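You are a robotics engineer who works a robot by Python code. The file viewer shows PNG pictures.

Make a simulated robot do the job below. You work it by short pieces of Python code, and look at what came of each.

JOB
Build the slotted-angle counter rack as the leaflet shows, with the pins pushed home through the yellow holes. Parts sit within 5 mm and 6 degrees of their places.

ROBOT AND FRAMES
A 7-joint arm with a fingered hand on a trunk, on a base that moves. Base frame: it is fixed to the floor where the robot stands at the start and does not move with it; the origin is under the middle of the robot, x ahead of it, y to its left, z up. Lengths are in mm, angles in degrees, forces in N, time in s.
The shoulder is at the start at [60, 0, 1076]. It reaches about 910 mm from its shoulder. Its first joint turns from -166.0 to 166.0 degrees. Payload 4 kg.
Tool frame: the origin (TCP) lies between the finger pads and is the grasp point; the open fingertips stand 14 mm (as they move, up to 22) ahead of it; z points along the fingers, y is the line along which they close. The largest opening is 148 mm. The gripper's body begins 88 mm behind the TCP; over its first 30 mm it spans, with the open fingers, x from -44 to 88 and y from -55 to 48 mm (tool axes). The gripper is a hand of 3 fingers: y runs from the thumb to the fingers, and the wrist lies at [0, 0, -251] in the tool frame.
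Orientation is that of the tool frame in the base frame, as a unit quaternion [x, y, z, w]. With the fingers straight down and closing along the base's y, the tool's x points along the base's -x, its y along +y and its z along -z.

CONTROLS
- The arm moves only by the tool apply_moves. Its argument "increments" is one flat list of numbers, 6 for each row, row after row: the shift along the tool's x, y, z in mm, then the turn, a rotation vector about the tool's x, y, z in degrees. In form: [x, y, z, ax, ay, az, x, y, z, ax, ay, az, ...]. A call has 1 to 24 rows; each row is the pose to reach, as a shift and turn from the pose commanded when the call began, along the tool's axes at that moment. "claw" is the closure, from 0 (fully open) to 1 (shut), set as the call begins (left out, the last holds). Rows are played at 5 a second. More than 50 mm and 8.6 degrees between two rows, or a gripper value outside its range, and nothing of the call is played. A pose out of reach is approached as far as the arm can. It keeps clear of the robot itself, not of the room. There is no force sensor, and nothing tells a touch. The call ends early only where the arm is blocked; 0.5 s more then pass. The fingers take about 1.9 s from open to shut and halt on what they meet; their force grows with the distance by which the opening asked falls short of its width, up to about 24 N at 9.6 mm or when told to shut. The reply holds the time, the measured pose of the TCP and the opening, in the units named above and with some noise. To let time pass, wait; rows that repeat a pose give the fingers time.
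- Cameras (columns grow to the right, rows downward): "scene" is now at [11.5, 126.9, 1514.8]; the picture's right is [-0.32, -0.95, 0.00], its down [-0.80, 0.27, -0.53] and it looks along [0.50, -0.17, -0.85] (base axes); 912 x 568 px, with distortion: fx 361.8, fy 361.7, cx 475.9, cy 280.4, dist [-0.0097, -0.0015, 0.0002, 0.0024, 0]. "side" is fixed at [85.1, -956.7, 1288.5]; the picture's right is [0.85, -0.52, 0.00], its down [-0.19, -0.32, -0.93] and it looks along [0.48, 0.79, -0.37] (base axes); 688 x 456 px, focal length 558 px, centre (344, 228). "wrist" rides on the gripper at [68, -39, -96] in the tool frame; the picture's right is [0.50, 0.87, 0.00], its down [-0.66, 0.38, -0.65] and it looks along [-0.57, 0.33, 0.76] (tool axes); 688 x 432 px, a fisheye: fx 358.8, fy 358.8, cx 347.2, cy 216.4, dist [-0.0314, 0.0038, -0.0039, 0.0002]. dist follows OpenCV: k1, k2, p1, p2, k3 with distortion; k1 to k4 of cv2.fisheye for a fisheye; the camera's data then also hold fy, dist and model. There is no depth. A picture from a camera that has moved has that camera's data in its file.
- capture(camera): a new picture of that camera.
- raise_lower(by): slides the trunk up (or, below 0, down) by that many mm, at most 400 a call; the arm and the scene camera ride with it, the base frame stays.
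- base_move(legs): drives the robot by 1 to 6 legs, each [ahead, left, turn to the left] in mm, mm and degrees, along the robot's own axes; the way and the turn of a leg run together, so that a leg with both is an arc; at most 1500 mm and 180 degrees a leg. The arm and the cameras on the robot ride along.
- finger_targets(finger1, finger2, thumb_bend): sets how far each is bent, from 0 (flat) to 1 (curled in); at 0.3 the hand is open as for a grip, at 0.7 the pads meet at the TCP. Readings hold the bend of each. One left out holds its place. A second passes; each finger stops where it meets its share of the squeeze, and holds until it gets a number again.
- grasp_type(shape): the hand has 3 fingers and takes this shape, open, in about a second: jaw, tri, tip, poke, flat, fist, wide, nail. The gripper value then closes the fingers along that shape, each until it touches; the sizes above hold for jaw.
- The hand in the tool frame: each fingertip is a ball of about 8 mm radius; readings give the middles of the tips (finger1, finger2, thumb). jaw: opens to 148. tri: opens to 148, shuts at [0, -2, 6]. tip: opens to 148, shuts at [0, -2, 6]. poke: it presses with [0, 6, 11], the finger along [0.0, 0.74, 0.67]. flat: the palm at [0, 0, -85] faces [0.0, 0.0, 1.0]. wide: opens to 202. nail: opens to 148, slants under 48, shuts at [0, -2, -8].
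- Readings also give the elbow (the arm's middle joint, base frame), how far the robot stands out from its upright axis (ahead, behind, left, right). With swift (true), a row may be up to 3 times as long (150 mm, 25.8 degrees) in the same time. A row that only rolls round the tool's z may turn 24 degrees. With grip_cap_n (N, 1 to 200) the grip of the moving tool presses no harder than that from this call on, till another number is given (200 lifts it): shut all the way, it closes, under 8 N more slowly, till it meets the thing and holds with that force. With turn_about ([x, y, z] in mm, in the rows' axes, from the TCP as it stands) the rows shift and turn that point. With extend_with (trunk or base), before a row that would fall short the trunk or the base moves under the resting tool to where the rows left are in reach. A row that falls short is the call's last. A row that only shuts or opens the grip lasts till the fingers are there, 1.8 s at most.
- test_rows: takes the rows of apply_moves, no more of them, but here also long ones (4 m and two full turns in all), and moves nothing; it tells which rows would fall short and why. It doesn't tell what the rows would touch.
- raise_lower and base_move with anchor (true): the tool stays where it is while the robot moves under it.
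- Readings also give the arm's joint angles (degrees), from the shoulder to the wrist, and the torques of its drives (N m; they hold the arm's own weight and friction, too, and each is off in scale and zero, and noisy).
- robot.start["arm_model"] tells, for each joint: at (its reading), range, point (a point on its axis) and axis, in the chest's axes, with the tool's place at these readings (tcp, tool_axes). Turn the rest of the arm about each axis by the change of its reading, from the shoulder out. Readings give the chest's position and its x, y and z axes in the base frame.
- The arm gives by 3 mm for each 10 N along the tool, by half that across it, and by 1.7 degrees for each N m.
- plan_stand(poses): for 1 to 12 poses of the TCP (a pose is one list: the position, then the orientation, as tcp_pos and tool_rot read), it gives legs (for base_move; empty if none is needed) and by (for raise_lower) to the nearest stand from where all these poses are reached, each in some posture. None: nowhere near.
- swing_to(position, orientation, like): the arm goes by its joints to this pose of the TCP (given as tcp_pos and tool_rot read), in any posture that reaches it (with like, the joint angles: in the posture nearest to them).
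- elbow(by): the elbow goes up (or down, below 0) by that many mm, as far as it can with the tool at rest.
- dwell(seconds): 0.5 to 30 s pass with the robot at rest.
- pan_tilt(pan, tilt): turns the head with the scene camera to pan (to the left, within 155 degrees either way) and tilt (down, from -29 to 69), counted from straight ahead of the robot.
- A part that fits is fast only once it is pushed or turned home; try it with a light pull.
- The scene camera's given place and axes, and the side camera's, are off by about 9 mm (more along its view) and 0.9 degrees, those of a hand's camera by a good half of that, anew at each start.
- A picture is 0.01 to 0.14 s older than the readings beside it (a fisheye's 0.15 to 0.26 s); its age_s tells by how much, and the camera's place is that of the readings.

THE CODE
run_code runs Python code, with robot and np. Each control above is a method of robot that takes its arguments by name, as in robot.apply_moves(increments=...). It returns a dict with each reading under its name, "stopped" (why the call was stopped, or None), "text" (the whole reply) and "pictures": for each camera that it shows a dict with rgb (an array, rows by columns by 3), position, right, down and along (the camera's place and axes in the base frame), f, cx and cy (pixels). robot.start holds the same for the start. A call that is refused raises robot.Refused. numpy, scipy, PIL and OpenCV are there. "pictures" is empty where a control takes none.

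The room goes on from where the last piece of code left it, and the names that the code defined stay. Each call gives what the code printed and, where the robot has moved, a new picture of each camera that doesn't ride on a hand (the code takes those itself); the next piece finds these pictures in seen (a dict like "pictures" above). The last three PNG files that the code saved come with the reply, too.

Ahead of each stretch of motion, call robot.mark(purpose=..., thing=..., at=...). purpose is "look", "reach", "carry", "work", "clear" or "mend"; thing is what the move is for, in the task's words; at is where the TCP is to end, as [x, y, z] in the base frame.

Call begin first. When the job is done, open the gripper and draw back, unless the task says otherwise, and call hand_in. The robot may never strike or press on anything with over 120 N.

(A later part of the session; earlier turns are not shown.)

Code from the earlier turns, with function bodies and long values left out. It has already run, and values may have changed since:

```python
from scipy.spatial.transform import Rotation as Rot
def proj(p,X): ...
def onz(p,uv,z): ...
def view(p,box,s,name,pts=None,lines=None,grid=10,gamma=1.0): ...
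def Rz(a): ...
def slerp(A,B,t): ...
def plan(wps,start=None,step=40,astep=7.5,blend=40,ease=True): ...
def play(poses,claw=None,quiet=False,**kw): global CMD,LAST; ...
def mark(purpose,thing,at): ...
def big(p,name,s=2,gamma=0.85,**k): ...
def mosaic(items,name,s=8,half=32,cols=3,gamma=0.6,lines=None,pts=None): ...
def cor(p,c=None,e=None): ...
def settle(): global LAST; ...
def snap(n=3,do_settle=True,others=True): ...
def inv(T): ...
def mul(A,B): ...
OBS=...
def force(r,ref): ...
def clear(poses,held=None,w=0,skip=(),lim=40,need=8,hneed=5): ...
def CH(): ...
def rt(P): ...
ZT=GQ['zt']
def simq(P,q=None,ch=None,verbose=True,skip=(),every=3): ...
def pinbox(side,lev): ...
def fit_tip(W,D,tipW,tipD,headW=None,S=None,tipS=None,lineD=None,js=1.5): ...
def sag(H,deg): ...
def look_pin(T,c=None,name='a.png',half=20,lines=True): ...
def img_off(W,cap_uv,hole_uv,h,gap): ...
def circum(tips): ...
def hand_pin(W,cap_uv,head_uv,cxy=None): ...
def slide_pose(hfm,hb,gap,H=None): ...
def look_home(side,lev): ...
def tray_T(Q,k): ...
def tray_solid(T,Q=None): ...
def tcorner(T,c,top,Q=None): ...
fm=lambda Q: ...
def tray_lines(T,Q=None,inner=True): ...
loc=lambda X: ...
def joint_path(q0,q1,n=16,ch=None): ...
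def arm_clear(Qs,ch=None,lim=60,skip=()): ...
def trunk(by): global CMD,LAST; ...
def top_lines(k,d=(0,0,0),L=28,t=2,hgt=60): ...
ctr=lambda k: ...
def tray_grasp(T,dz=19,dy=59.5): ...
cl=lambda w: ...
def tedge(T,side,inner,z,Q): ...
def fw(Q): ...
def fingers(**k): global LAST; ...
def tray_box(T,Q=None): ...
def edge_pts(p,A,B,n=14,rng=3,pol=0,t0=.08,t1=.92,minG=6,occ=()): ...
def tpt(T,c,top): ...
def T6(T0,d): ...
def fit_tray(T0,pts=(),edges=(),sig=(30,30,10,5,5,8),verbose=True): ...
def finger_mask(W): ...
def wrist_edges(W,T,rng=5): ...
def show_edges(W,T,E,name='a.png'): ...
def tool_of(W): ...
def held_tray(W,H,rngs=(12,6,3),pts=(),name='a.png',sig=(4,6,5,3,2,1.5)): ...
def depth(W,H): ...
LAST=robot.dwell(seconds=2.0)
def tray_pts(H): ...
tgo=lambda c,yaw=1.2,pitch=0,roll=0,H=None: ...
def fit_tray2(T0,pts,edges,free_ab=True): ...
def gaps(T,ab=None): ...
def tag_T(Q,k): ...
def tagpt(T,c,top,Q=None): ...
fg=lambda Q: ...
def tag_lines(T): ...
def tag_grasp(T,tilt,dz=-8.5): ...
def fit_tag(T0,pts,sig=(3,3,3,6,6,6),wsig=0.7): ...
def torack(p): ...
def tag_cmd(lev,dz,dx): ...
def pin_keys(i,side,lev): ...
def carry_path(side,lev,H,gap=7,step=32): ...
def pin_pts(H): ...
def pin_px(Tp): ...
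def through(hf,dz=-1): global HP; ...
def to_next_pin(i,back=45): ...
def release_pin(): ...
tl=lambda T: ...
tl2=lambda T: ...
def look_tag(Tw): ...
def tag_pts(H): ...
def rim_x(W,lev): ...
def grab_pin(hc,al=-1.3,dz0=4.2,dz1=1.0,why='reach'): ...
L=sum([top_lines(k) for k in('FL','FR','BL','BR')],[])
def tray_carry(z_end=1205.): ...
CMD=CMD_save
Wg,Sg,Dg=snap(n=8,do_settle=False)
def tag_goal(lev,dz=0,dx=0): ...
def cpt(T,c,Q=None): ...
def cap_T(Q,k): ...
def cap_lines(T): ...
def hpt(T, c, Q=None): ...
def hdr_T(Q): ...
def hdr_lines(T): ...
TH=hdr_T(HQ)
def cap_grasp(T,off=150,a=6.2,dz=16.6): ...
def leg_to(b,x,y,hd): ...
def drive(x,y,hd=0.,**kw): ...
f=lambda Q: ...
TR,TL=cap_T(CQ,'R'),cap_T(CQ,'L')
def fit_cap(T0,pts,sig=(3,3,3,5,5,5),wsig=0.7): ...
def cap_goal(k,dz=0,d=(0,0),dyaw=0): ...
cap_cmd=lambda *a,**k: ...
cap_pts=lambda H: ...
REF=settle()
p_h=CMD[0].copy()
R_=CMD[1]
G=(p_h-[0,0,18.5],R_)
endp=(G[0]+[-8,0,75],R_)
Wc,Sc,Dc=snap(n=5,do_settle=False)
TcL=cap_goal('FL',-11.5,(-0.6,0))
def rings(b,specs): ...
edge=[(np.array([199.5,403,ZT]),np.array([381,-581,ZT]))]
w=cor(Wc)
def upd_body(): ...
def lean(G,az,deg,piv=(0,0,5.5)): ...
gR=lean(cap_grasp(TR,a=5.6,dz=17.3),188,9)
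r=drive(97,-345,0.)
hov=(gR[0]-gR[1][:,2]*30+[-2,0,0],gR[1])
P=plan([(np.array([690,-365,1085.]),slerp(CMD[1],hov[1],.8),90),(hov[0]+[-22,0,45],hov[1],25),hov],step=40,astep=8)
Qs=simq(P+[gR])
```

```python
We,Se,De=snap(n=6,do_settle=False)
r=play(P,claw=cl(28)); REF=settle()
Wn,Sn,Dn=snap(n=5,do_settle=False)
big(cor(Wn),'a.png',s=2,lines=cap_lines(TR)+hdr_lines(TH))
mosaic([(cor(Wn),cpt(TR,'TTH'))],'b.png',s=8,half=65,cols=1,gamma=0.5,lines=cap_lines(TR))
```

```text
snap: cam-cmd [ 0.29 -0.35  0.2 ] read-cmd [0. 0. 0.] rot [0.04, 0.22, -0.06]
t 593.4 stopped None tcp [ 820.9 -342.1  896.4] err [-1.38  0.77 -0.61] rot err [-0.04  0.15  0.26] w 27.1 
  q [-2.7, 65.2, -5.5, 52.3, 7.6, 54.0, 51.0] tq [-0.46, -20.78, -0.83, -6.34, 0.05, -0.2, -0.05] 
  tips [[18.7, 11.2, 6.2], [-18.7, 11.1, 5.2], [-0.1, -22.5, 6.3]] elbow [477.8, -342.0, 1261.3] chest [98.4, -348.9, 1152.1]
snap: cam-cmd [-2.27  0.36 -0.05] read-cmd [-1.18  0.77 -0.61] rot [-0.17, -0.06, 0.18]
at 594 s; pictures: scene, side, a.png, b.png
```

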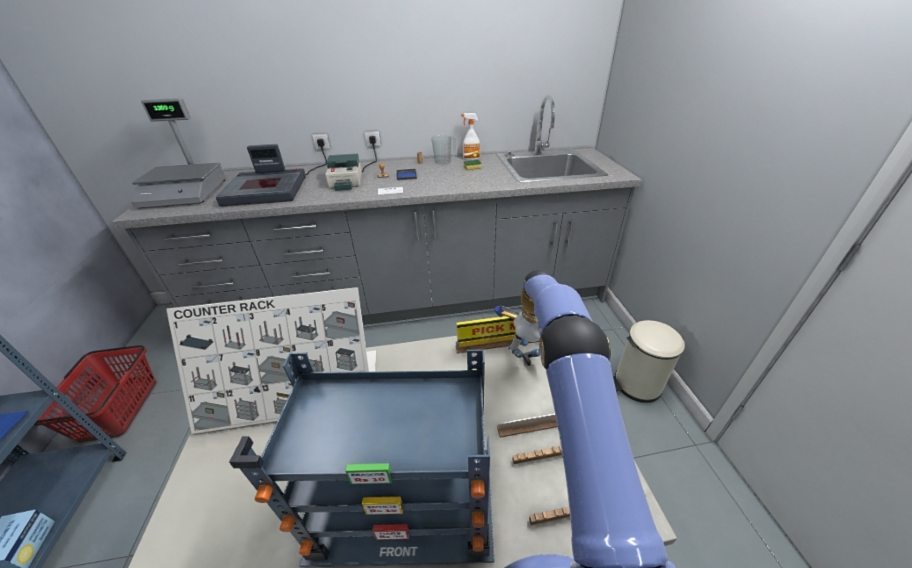

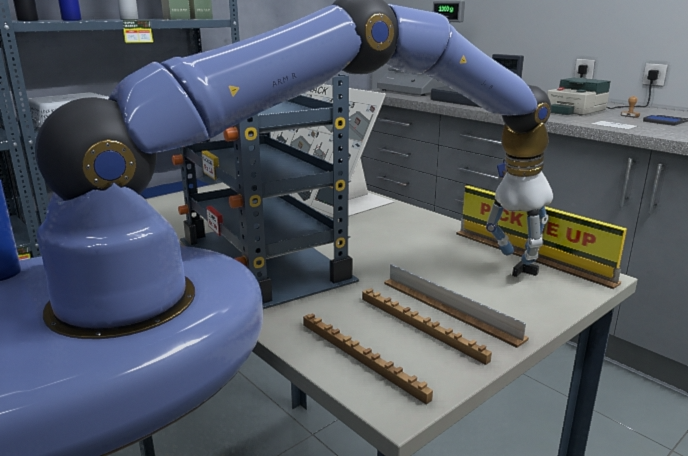

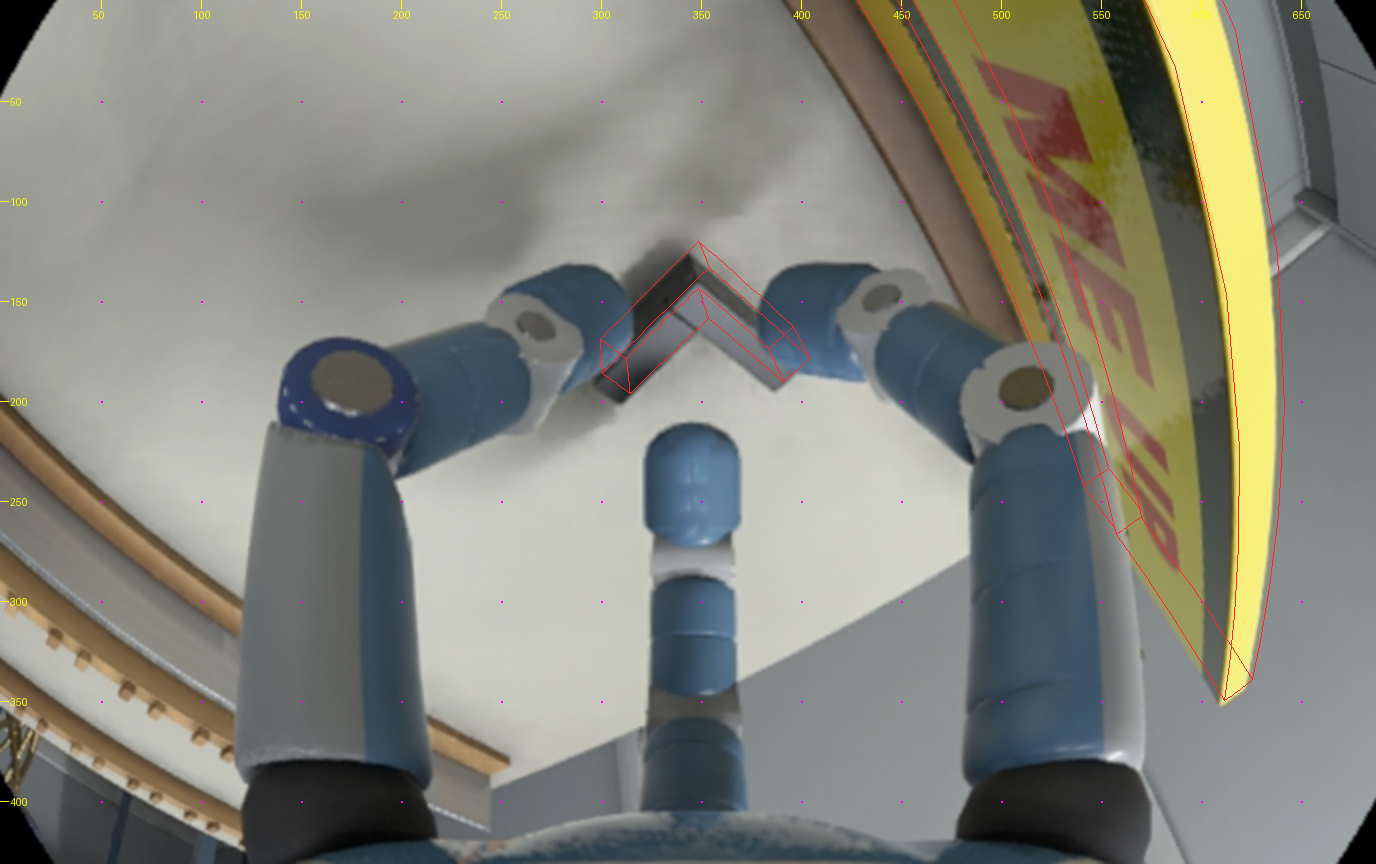

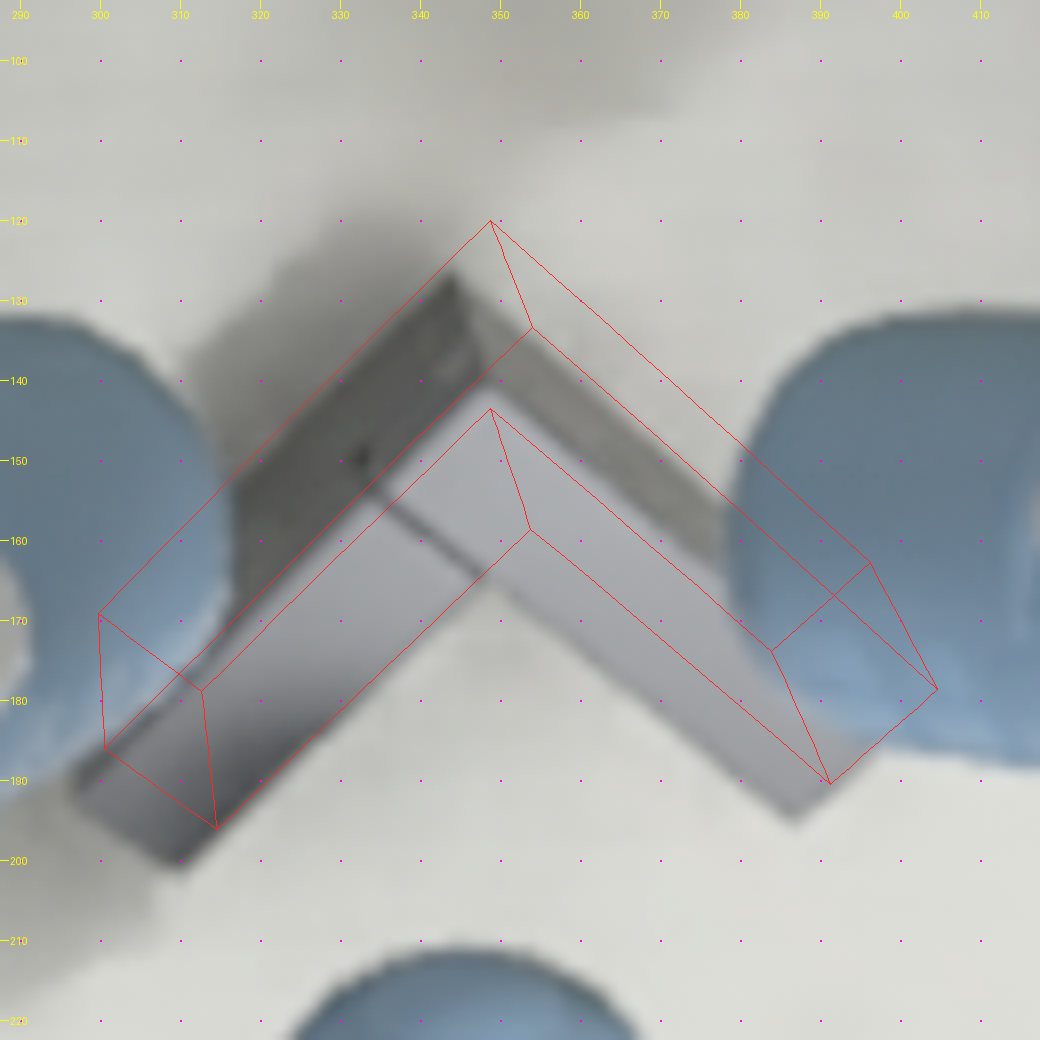

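```python
Wh2=Wn
pts=[(Wn,c,uv) for c,uv in {'000':(343.75,125.9),'00H':(348.5,140.25),'TTH':(348.25,164.9),'L0H':(295.4,191.75),'LTH':(309.9,202.1),'TLH':(386.75,196.1)}.items()]
Tf,TR2=fit_cap(TR,pts,sig=(4,4,0.7,.3,.3,4),wsig=0.01); TR2=(np.r_[TR2[0][:2],ZT],Rz(np.degrees(np.arctan2(TR2[1][1,0],TR2[1][0,0]))))
gR=lean(cap_grasp(TR2,a=5.4,dz=17.3),188,9); gR=(gR[0]+[0.6,-0.2,0],gR[1]); print(gR[0])
mark('reach','right cap',gR[0])
r=play(plan([gR],step=14)); F=force(r,REF); print(F); assert F[2]<6
err=np.array(r['tcp_pos'])-gR[0]; assert np.linalg.norm(err[:2])<2.8
r=play([gR],claw=1,grip_cap_n=14); print(force(r,REF))
Wn=snap(others=False)
mosaic([(cor(Wn),cpt(TR2,'TTH'))],'b.png',s=6,half=85,cols=1,gamma=0.5,lines=cap_lines(TR2))
print(LAST['fingertips'],LAST['gripper_width'])
```

```text
n 21 rms 0.38
   d [3.69, 0.26, 0.28, 0.02, 0.04, 0.02] +- [0.22, 0.3, 0.56, 0.29, 0.29, 0.39]
  res [-0.0, 0.3, -0.1, -0.6, 0.4, -0.1, 0.6, 0.5, -0.1, -0.2, -0.9, -0.0] wrist shift [-0. -0.  0.]
  corner [ 829.7  -336.43  850.43] yaw,pitch,roll [-159.5, 0.04, 0.02]
[ 826.29 -343.7   867.38]
t 594.9 stopped None tcp [ 825.7 -342.4  866.5] err [-0.59  1.3  -0.88] rot err [-0.07  0.26  0.24] w 27.1 
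  q [-2.5, 69.1, -5.4, 49.6, 7.7, 52.7, 50.9] tq [-0.25, -20.52, -0.9, -5.9, -0.01, -0.18, 0.0] 
  tips [[18.7, 11.2, 6.2], [-18.7, 11.1, 5.2], [-0.1, -22.5, 6.3]] elbow [483.4, -339.0, 1236.5] chest [98.6, -348.9, 1152.2]
[-0.19  0.12  0.74]
t 595.6 stopped None tcp [ 825.7 -342.5  866.3] err [-0.59  1.2  -1.08] rot err [-0.11  0.01  0.24] w 9.4 
  q [-2.5, 69.1, -5.4, 49.7, 7.7, 52.6, 50.9] tq [-0.38, -20.77, -0.98, -6.11, 0.01, -0.13, 0.0] 
  tips [[11.6, 6.9, 7.3], [-12.9, 6.6, 5.5], [0.0, -12.6, 5.5]] elbow [483.4, -339.0, 1236.5] chest [98.6, -348.9, 1152.1]
[0.06 0.03 0.18]
snap: cam-cmd [-1.99  0.06  0.77] read-cmd [-0.59  1.3  -1.18] rot [-0.21, 0.04, 0.28]
[[10.7, 4.3, 5.0], [-10.6, 7.1, 6.0], [0.0, -11.0, 5.3]] 9.4
at 596 s; pictures: scene, side, b.png
```

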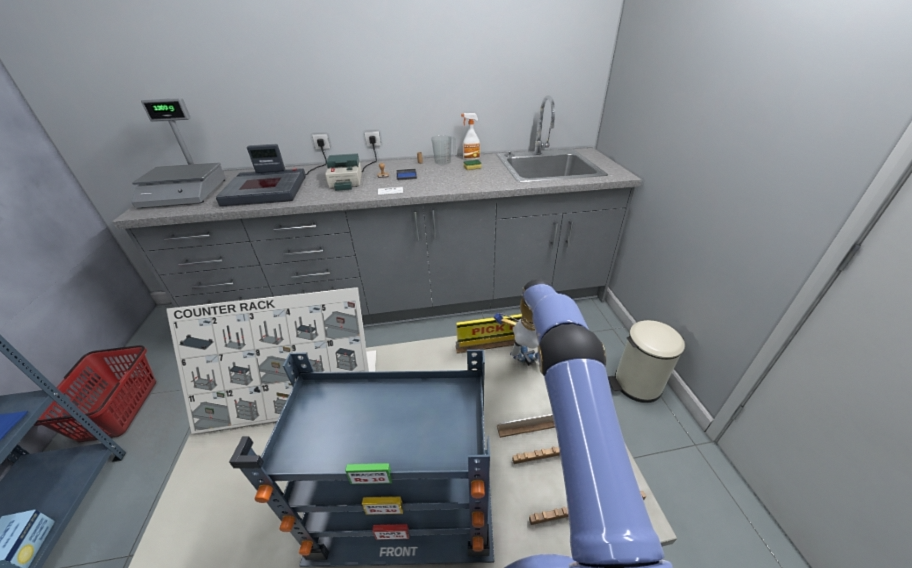

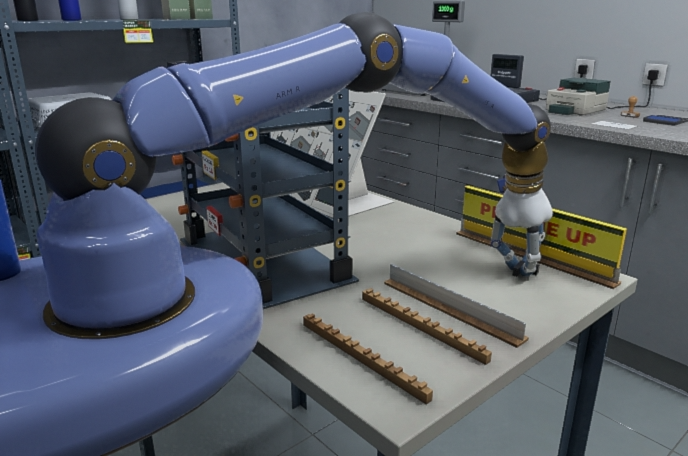

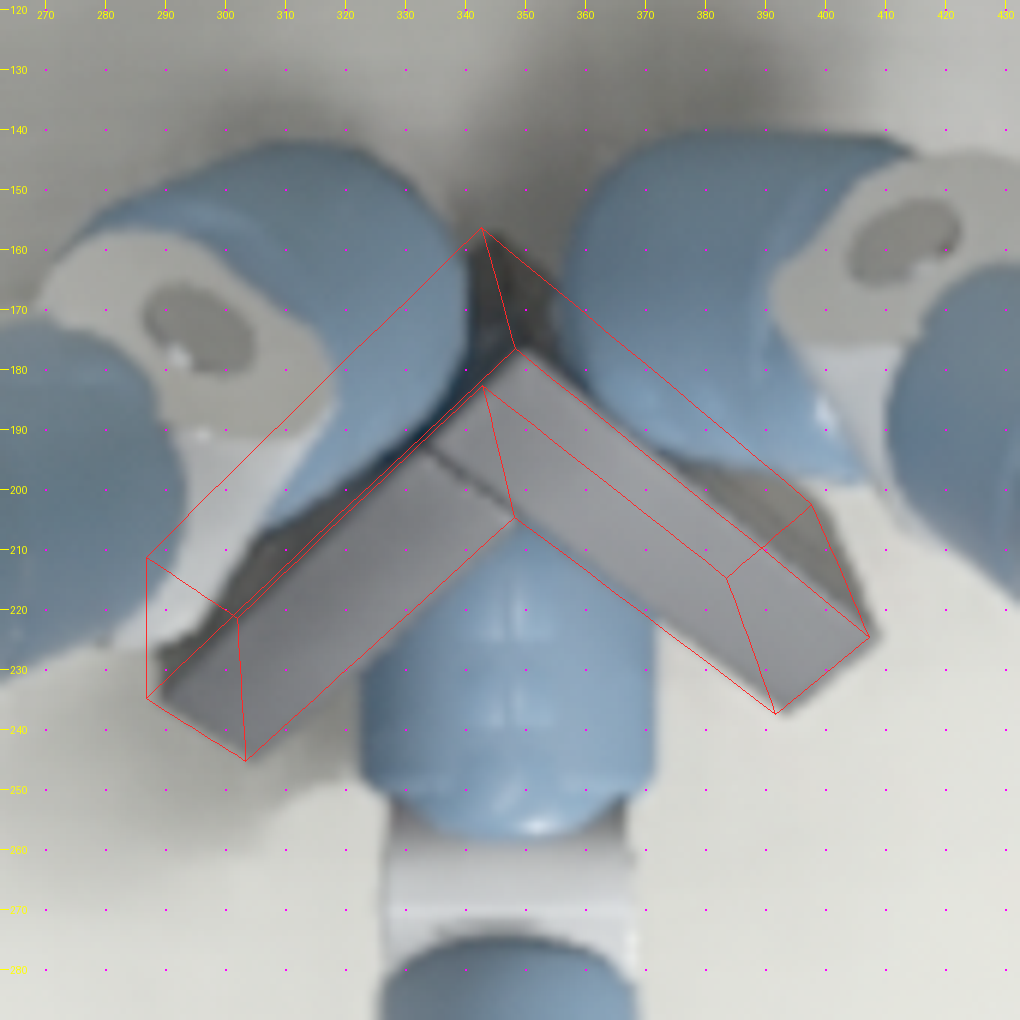

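```python
HC=mul(inv(tool_of(Wn)),(TR2[0]+[0.2,-0.4,0],TR2[1]))
end=cap_cmd('FR',24,(0.6,0)); print(end[0],'wrist',end[0]+end[1]@[0,0,-251])
rot=lambda a:Rz(a)@gR[1]
P=plan([(gR[0]+[-14,0,45],rot(3),20),(np.array([690,-375,1040.]),rot(48),90),(np.array([480,-345,1245.]),rot(115),70),(end[0]+[12,-25,18],rot(155),14),end],step=46,astep=8.2)
clear(P,held=cap_pts(HC),w=12,skip=('table',),need=12,hneed=15); Qs=simq(P); arm_clear(Qs); rt(P)
```

```text
[ 363.65 -216.09 1237.28] wrist [ 401.86 -224.22 1485.22]
22 rows; clearances {('header', 'hand'): (23, 0.0, 8), ('postFR', 'hand'): (25, 21.0, 10), ('postFR', 'held'): (24, 21.0)}
0 [-2 65 -5 53  8 53 49] err 0.0 elbow [ 480. -340. 1260.]
3 [ 4 47  2 75  5 51 25] err 0.0 elbow [ 427. -368. 1357.]
6 [12 32 10 87  3 56  0] err 0.0 elbow [ 366. -389. 1417.]
9 [ 20  19  16  96   4  66 -24] err 0.0 elbow [ 296. -388. 1459.]
12 [ 24   6  20  99   7  78 -49] err 0.0 elbow [ 226. -366. 1484.]
15 [ 24  -6  21 102   9  89 -70] err 0.0 elbow [ 165. -337. 1491.]
18 [ 17 -15  24 107  11  94 -85] err 0.0 elbow [ 112. -319. 1486.]
21 [ 12 -18  30 112  13  92 -91] err 0.0 elbow [  89. -315. 1482.]
forearm clearance {} max q4 112
arm clearance {}
every row is in reach
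at 596 s; pictures: scene, side
```

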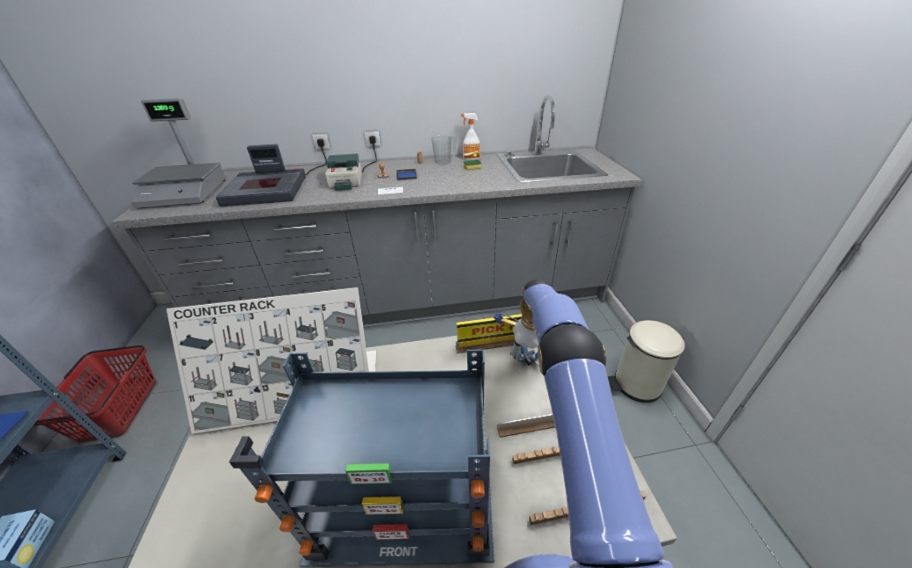

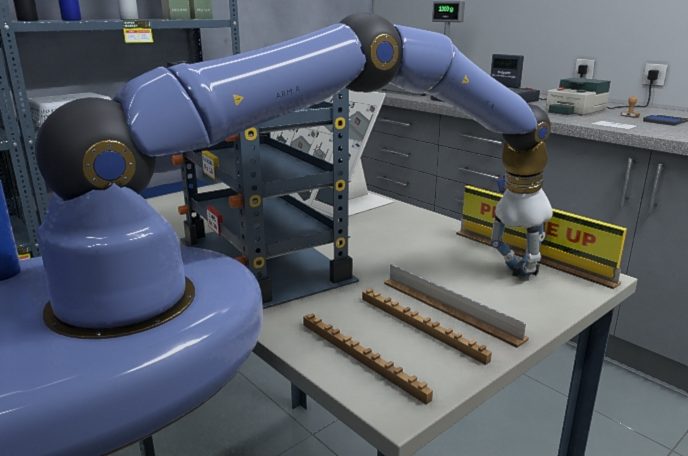

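```python
mark('carry','right cap',cap_cmd('FR',-12)[0])
r=play(P); REF=settle()
Wn,Sn,Dn=snap(n=6,do_settle=False)
Tw=mul(tool_of(Wn),HC)
view(cor(Wn),(260,70,440,260),6,'a.png',gamma=0.6)
view(cor(Wn),(260,70,440,260),6,'b.png',gamma=0.6,lines=cap_lines(Tw)+L)
mosaic([(cor(Dn),cpt(Tw,'TT0')-[0,0,8]),(cor(Sn),cpt(Tw,'TT0')-[0,0,8])],'c.png',s=11,half=30,cols=2,gamma=0.6,lines=cap_lines(Tw)+L)
```

```text
t 601.2 stopped None tcp [ 364.1 -216.8 1239. ] err [ 0.45 -0.71  1.72] rot err [0.19 0.35 0.09] w 9.3 
  q [10.6, -17.4, 28.6, 111.3, 12.8, 92.4, -90.8] tq [-0.13, -1.35, -1.71, -6.89, 0.1, 0.28, -0.04] 
  tips [[9.0, 5.3, 5.2], [-11.5, 5.8, 6.2], [0.0, -11.0, 5.3]] elbow [91.6, -319.1, 1483.0] chest [98.5, -348.9, 1152.6]
snap: cam-cmd [-0.35  1.77  1.52] read-cmd [ 0.15 -0.41  1.42] rot [0.04, 0.17, 0.07]
at 602 s; pictures: scene, side, a.png, b.png, c.png
```

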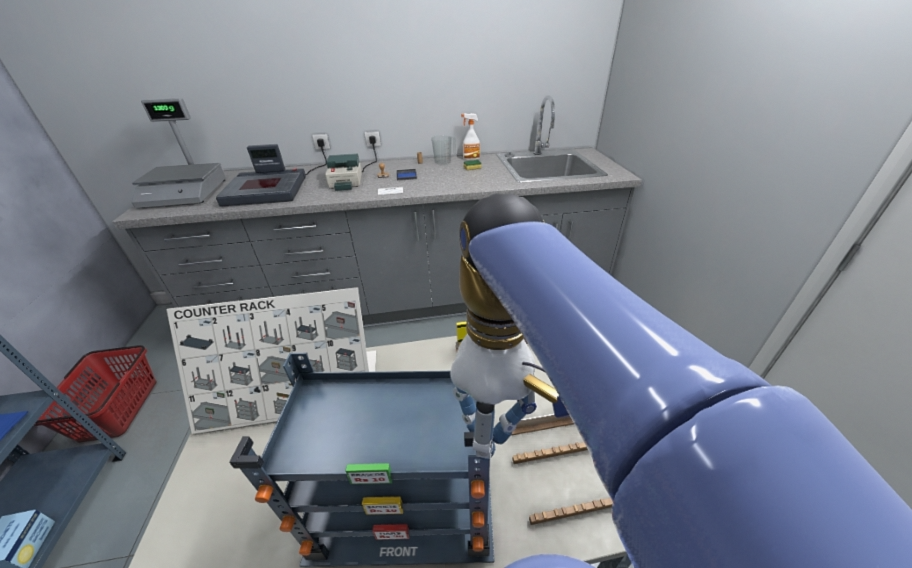

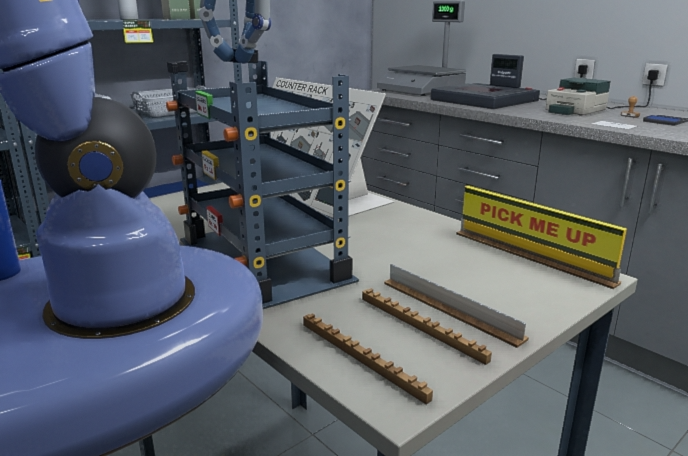

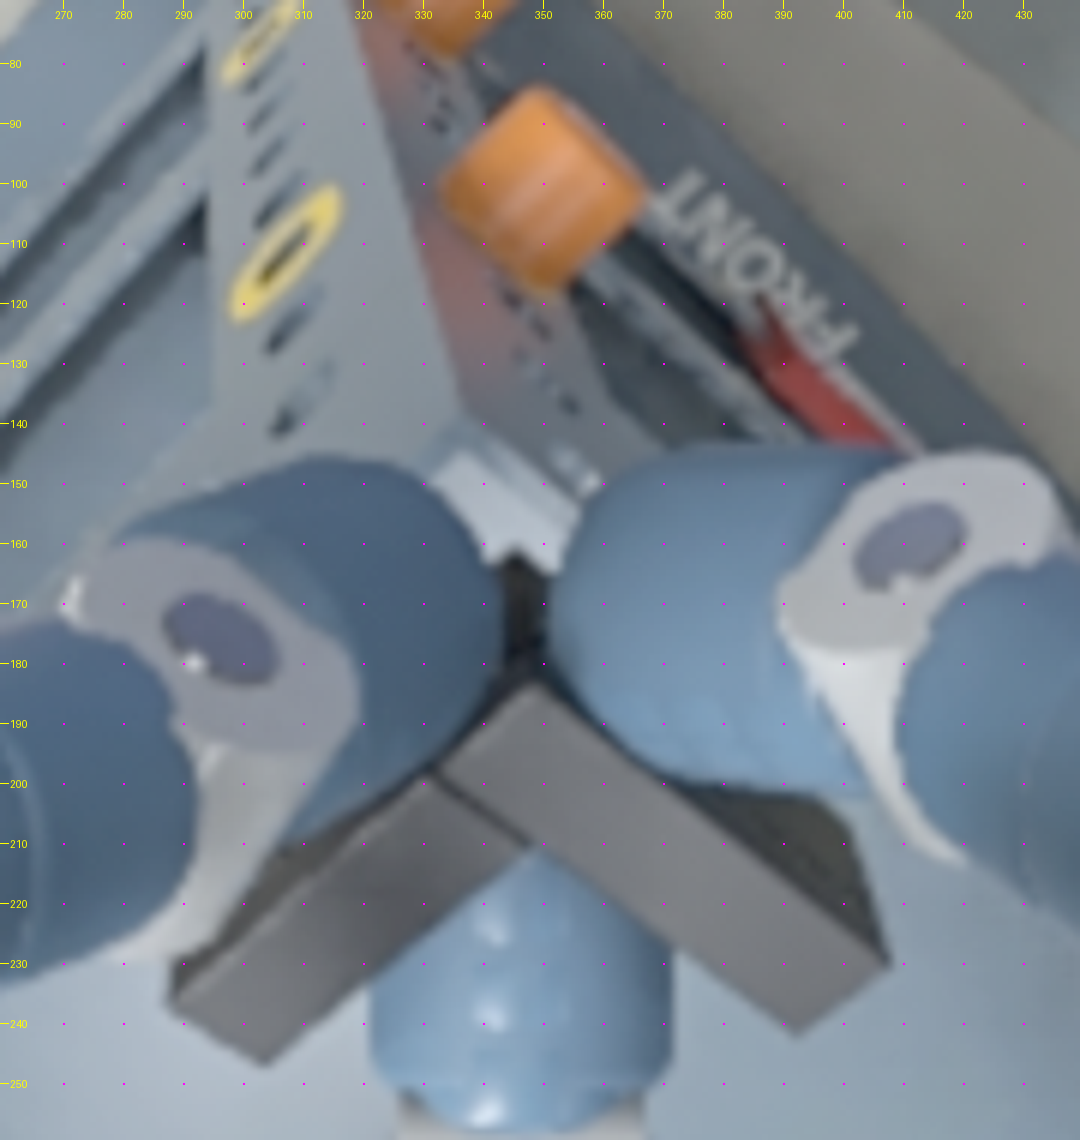

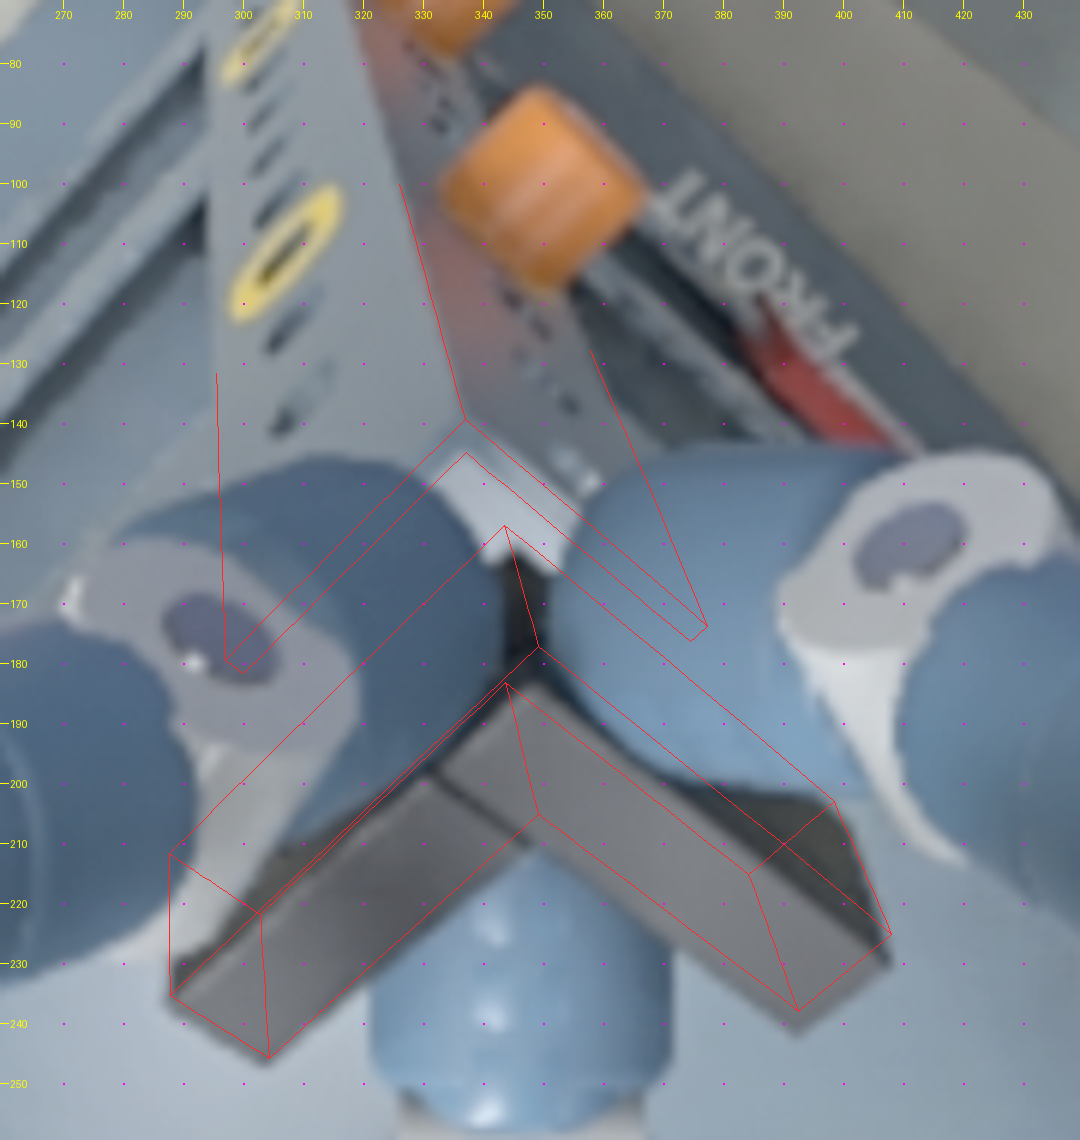

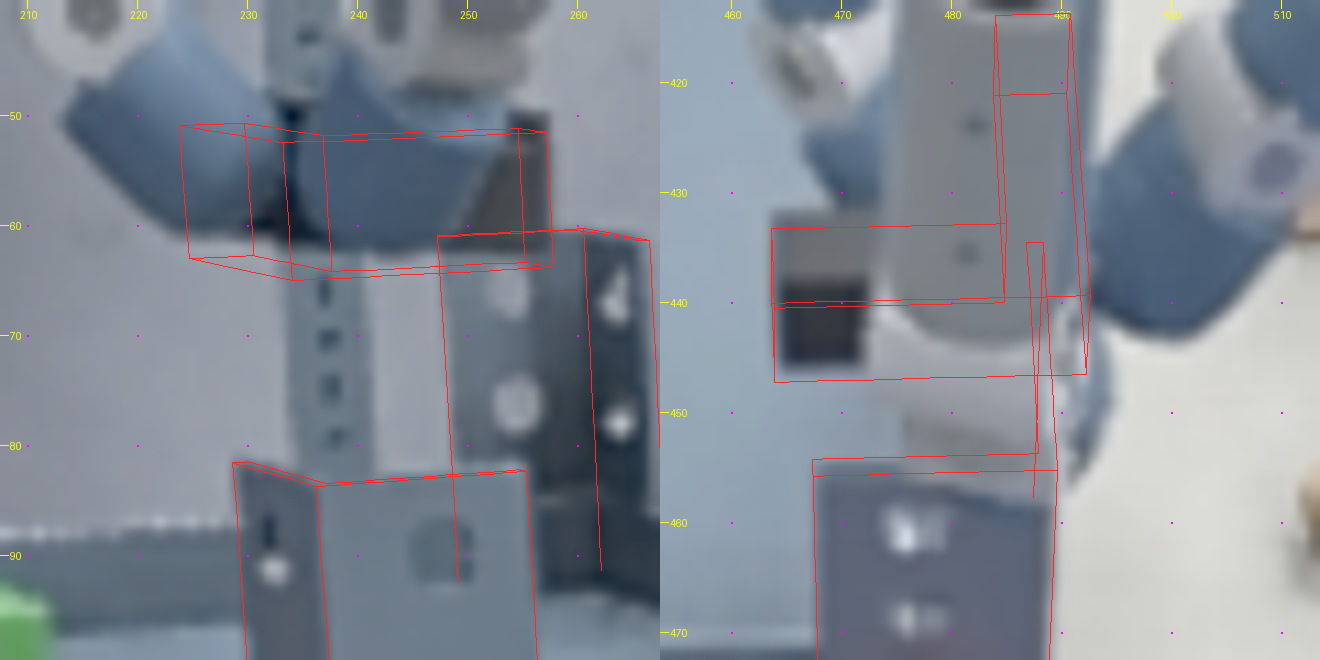

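```python
pts=[(Wn,c,uv) for c,uv in {'000':(345.2,160.5),'00H':(348.2,182.7),'TTH':(348.2,210.7),'L0H':(286.7,236.3),'LTH':(303.3,247.3),'TLH':(392.2,242.5),'0LH':(408.3,230.3),'0L0':(400.2,204.7)}.items()]
Tf0,Tfw0=fit_cap(Tw,pts,sig=(2,2,1.2,5,5,3),wsig=0.01); print(torack(Tfw0[0]))
pts2=pts+[(Dn,'L0H',(257.4,49.7)),(Sn,'TLH',(463.7,431.6)),(Sn,'0LH',(463.9,438.0)),(Sn,'0L0',(464.4,446.0))]
Tf,Tfw=fit_cap(Tw,pts2,sig=(2,2,2,5,5,3),wsig=0.8)
print('cap corner in rack',torack(Tf[0]),torack(Tfw[0]), 'rel. rot',np.round(Rot.from_matrix(cap_goal('FR')[1].T@Tfw[1]).as_euler('ZYX',degrees=True),2))
for z in (345,346,347):
    print(z,'post outer',torack(onz(cor(Wn),(336.7,139.3),ZT+z)[0]),'inner',torack(onz(cor(Wn),(336.5,144.7),ZT+z)[0]))
view(cor(Wn),(260,130,440,260),6,'b.png',gamma=0.6,lines=cap_lines(Tfw))
```

```text
n 25 rms 0.68
   d [0.13, 0.5, 1.83, 0.21, 4.29, 0.25] +- [0.27, 0.38, 0.61, 0.63, 0.63, 0.35]
  res [-0.4, -0.6, 0.1, 0.4, -0.0, -1.5, 0.6, 0.8, 0.4, -0.4, -0.4, -0.5, -0.7, 0.2, 0.3, 2.5] wrist shift [0. 0. 0.]
  corner [ 357.5  -219.99 1222.72] yaw,pitch,roll [1.51, 4.41, 0.25]
[ -92.15 -161.96  372.57]
n 33 rms 0.73
   d [-0.45, -0.38, 3.7, -0.55, 4.38, 0.11] +- [0.41, 0.31, 0.67, 0.59, 0.6, 0.34]
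  res [-0.6, -1.5, 0.6, 0.5, 0.2, -1.2, -0.2, 1.5, -0.3, 0.1, -0.0, -0.6, -0.0, 0.0, 0.3, 1.6, 0.6, 2.3, 0.2, -0.1, -0.2, -0.0, -0.4, 0.4] wrist shift [ 0.11  0.14 -0.67]
  corner [ 356.95 -220.89 1224.6 ] yaw,pitch,roll [1.34, 4.5, -0.51]
cap corner in rack [ -92.73 -162.85  374.45] [ -92.62 -162.71  373.78] rel. rot [ 0.14  4.5  -0.51]
345 post outer [ -89.7  -159.81  345.  ] inner [ -87.64 -157.94  345.  ]
346 post outer [ -89.94 -160.2   346.  ] inner [ -87.9  -158.34  346.  ]
347 post outer [ -90.19 -160.59  347.  ] inner [ -88.16 -158.75  347.  ]
at 602 s; pictures: b.png
```

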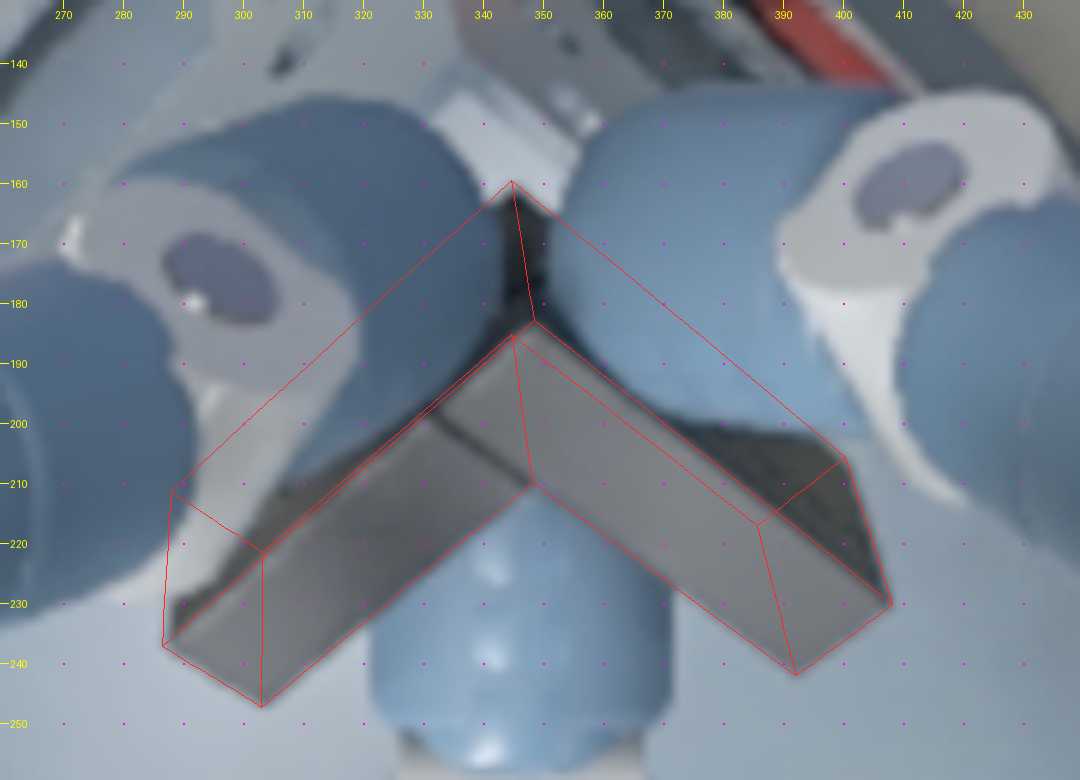

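```python
HC=mul(inv(CMD),Tfw); HCw=mul(inv(tool_of(Wn)),Tfw); dR=(-0.15,-0.35)
G=cap_cmd('FR',3.5,dR); rd0=np.array(LAST['tcp_pos'])-CMD[0]; print(G[0]-CMD[0])
r=play(plan([G],step=12,astep=2.5)); print(force(r,REF),'read change',np.array(r['tcp_pos'])-G[0]-rd0)
Wn,Sn,Dn=snap(n=6); REF=LAST
Tw=mul(tool_of(Wn),HCw); print(torack(Tw[0]))
view(cor(Wn),(270,80,420,255),6,'b.png',gamma=0.6,lines=cap_lines(Tw)+L)
mosaic([(cor(Dn),cpt(Tw,'TT0')),(cor(Sn),cpt(Tw,'TT0'))],'a.png',s=14,half=24,cols=2,gamma=0.55)
mosaic([(cor(Dn),cpt(Tw,'TT0')),(cor(Sn),cpt(Tw,'TT0'))],'c.png',s=14,half=24,cols=2,gamma=0.55,lines=cap_lines(Tw)+L)
```

```text
[ -1.38  -0.61 -23.76]
t 602.7 stopped None tcp [ 361.9 -216.3 1213.8] err [-0.36  0.4   0.28] rot err [-0.09  0.01  0.09] w 9.2 
  q [9.7, -21.4, 28.1, 118.0, 13.4, 84.8, -92.0] tq [-0.84, -0.81, -1.93, -6.64, 0.06, 0.17, 0.03] 
  tips [[9.0, 5.3, 5.2], [-11.5, 5.8, 6.2], [0.0, -11.0, 5.3]] elbow [68.4, -317.0, 1479.4] chest [98.3, -348.9, 1152.6]
[-0.14 -0.3   0.55] read change [-0.52  0.81 -1.14]
snap: cam-cmd [-0.88  1.37  1.72] read-cmd [-0.46  0.4   0.58] rot [-0.11, -0.08, 0.18]
[ -93.14 -163.08  349.33]
at 603 s; pictures: scene, side, b.png, a.png, c.png
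```

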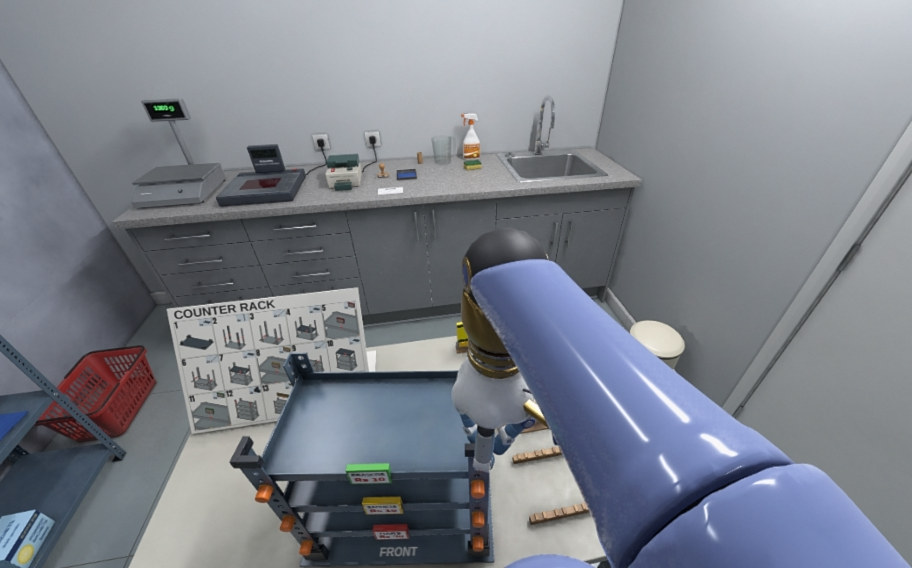

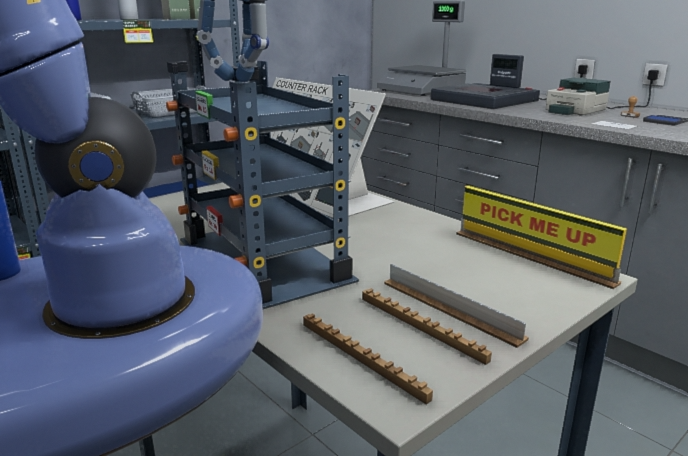

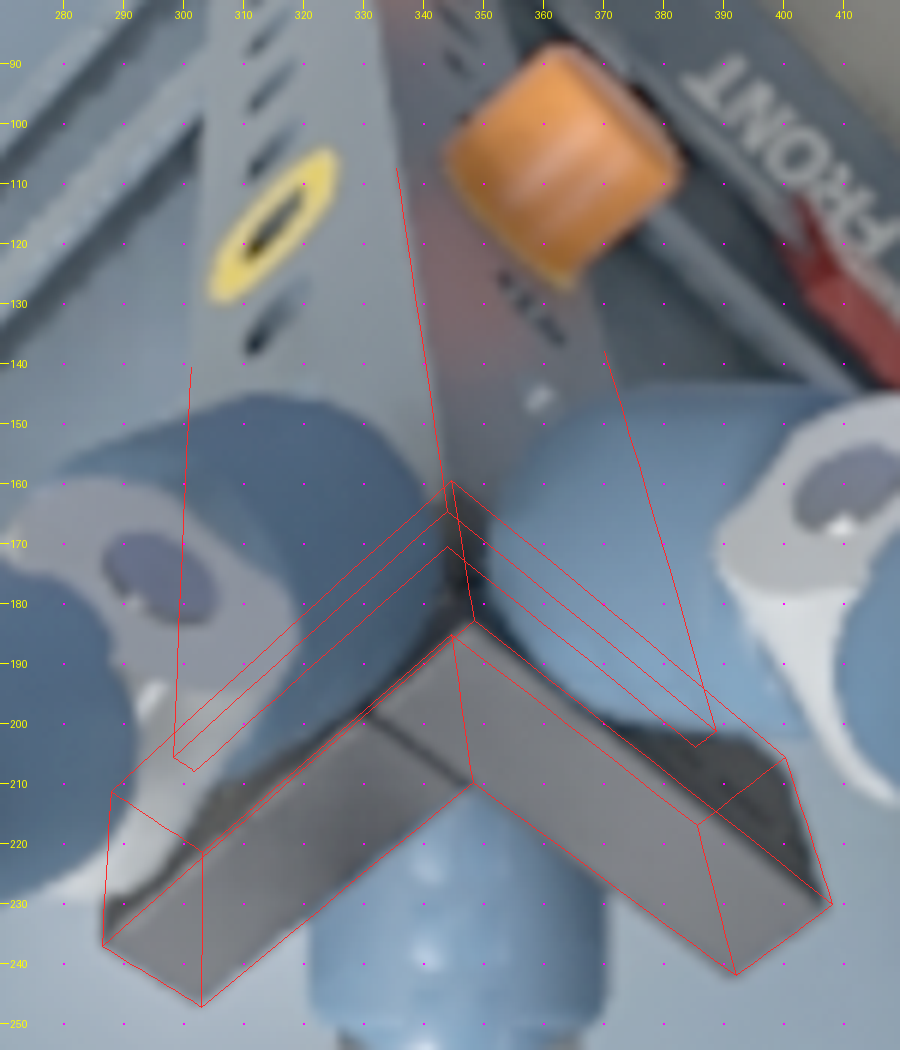

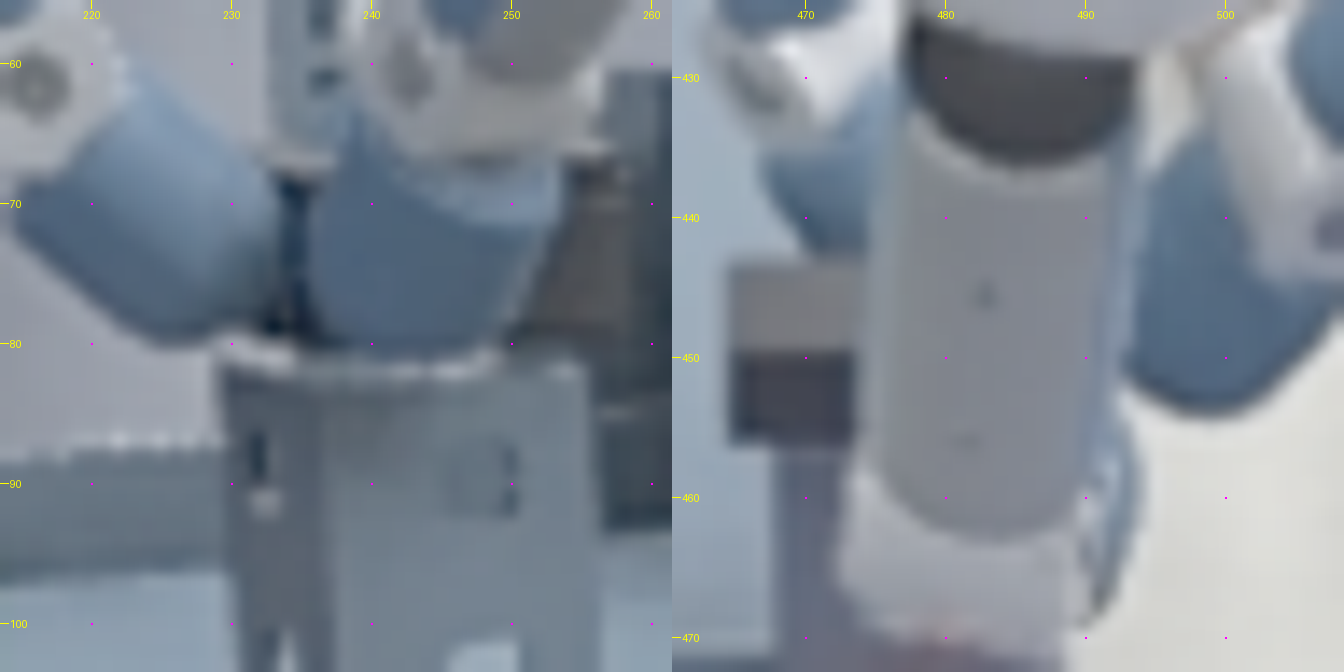

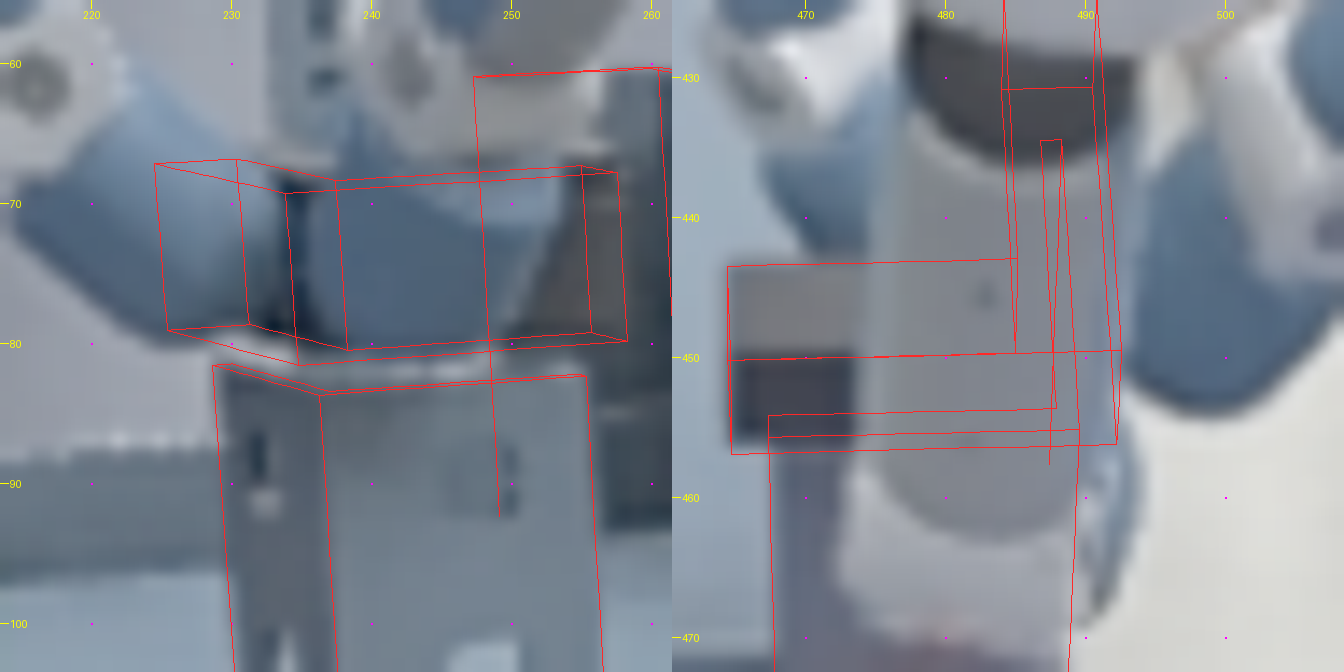

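```python
mark('work','right cap',cap_cmd('FR',-12,dR)[0])
p_h=CMD[0]+[0.35,0.1,0]; R_=CMD[1]
for d in (5,9,14,17,19.5,21.5):
    r=play([(p_h-[0,0,d],R_)],quiet=True); F=force(r,REF); print(d,np.array(r['tcp_pos'])-p_h,F)
    if F[2]>(4 if d<15 else 9): break
Wn,Sn,Dn=snap(n=4,do_settle=False)
TcR=cap_goal('FR',-11.5,(0.2,0))
mosaic([(cor(Dn),cpt(TcR,'TTH')),(cor(Sn),cpt(TcR,'TTH'))],'c.png',s=14,half=24,cols=2,gamma=0.55,lines=cap_lines(TcR))
```

```text
5 [ 0.29  0.9  -4.22] [-0.42 -0.63  2.04]
9 [-0.21  0.9  -7.62] [-0.23 -0.38 -0.29]
14 [  0.59   1.   -12.22] [-0.37 -0.43  0.77]
17 [ -0.31   1.5  -14.82] [ 0.07 -0.44  2.84]
19.5 [  0.39   0.5  -15.12] [-0.63 -0.29  9.12]
snap: cam-cmd [-1.59  1.94  4.19] read-cmd [0.39 0.5  4.38] rot [-0.04, -0.08, 0.23]
at 607 s; pictures: scene, side, c.png
```

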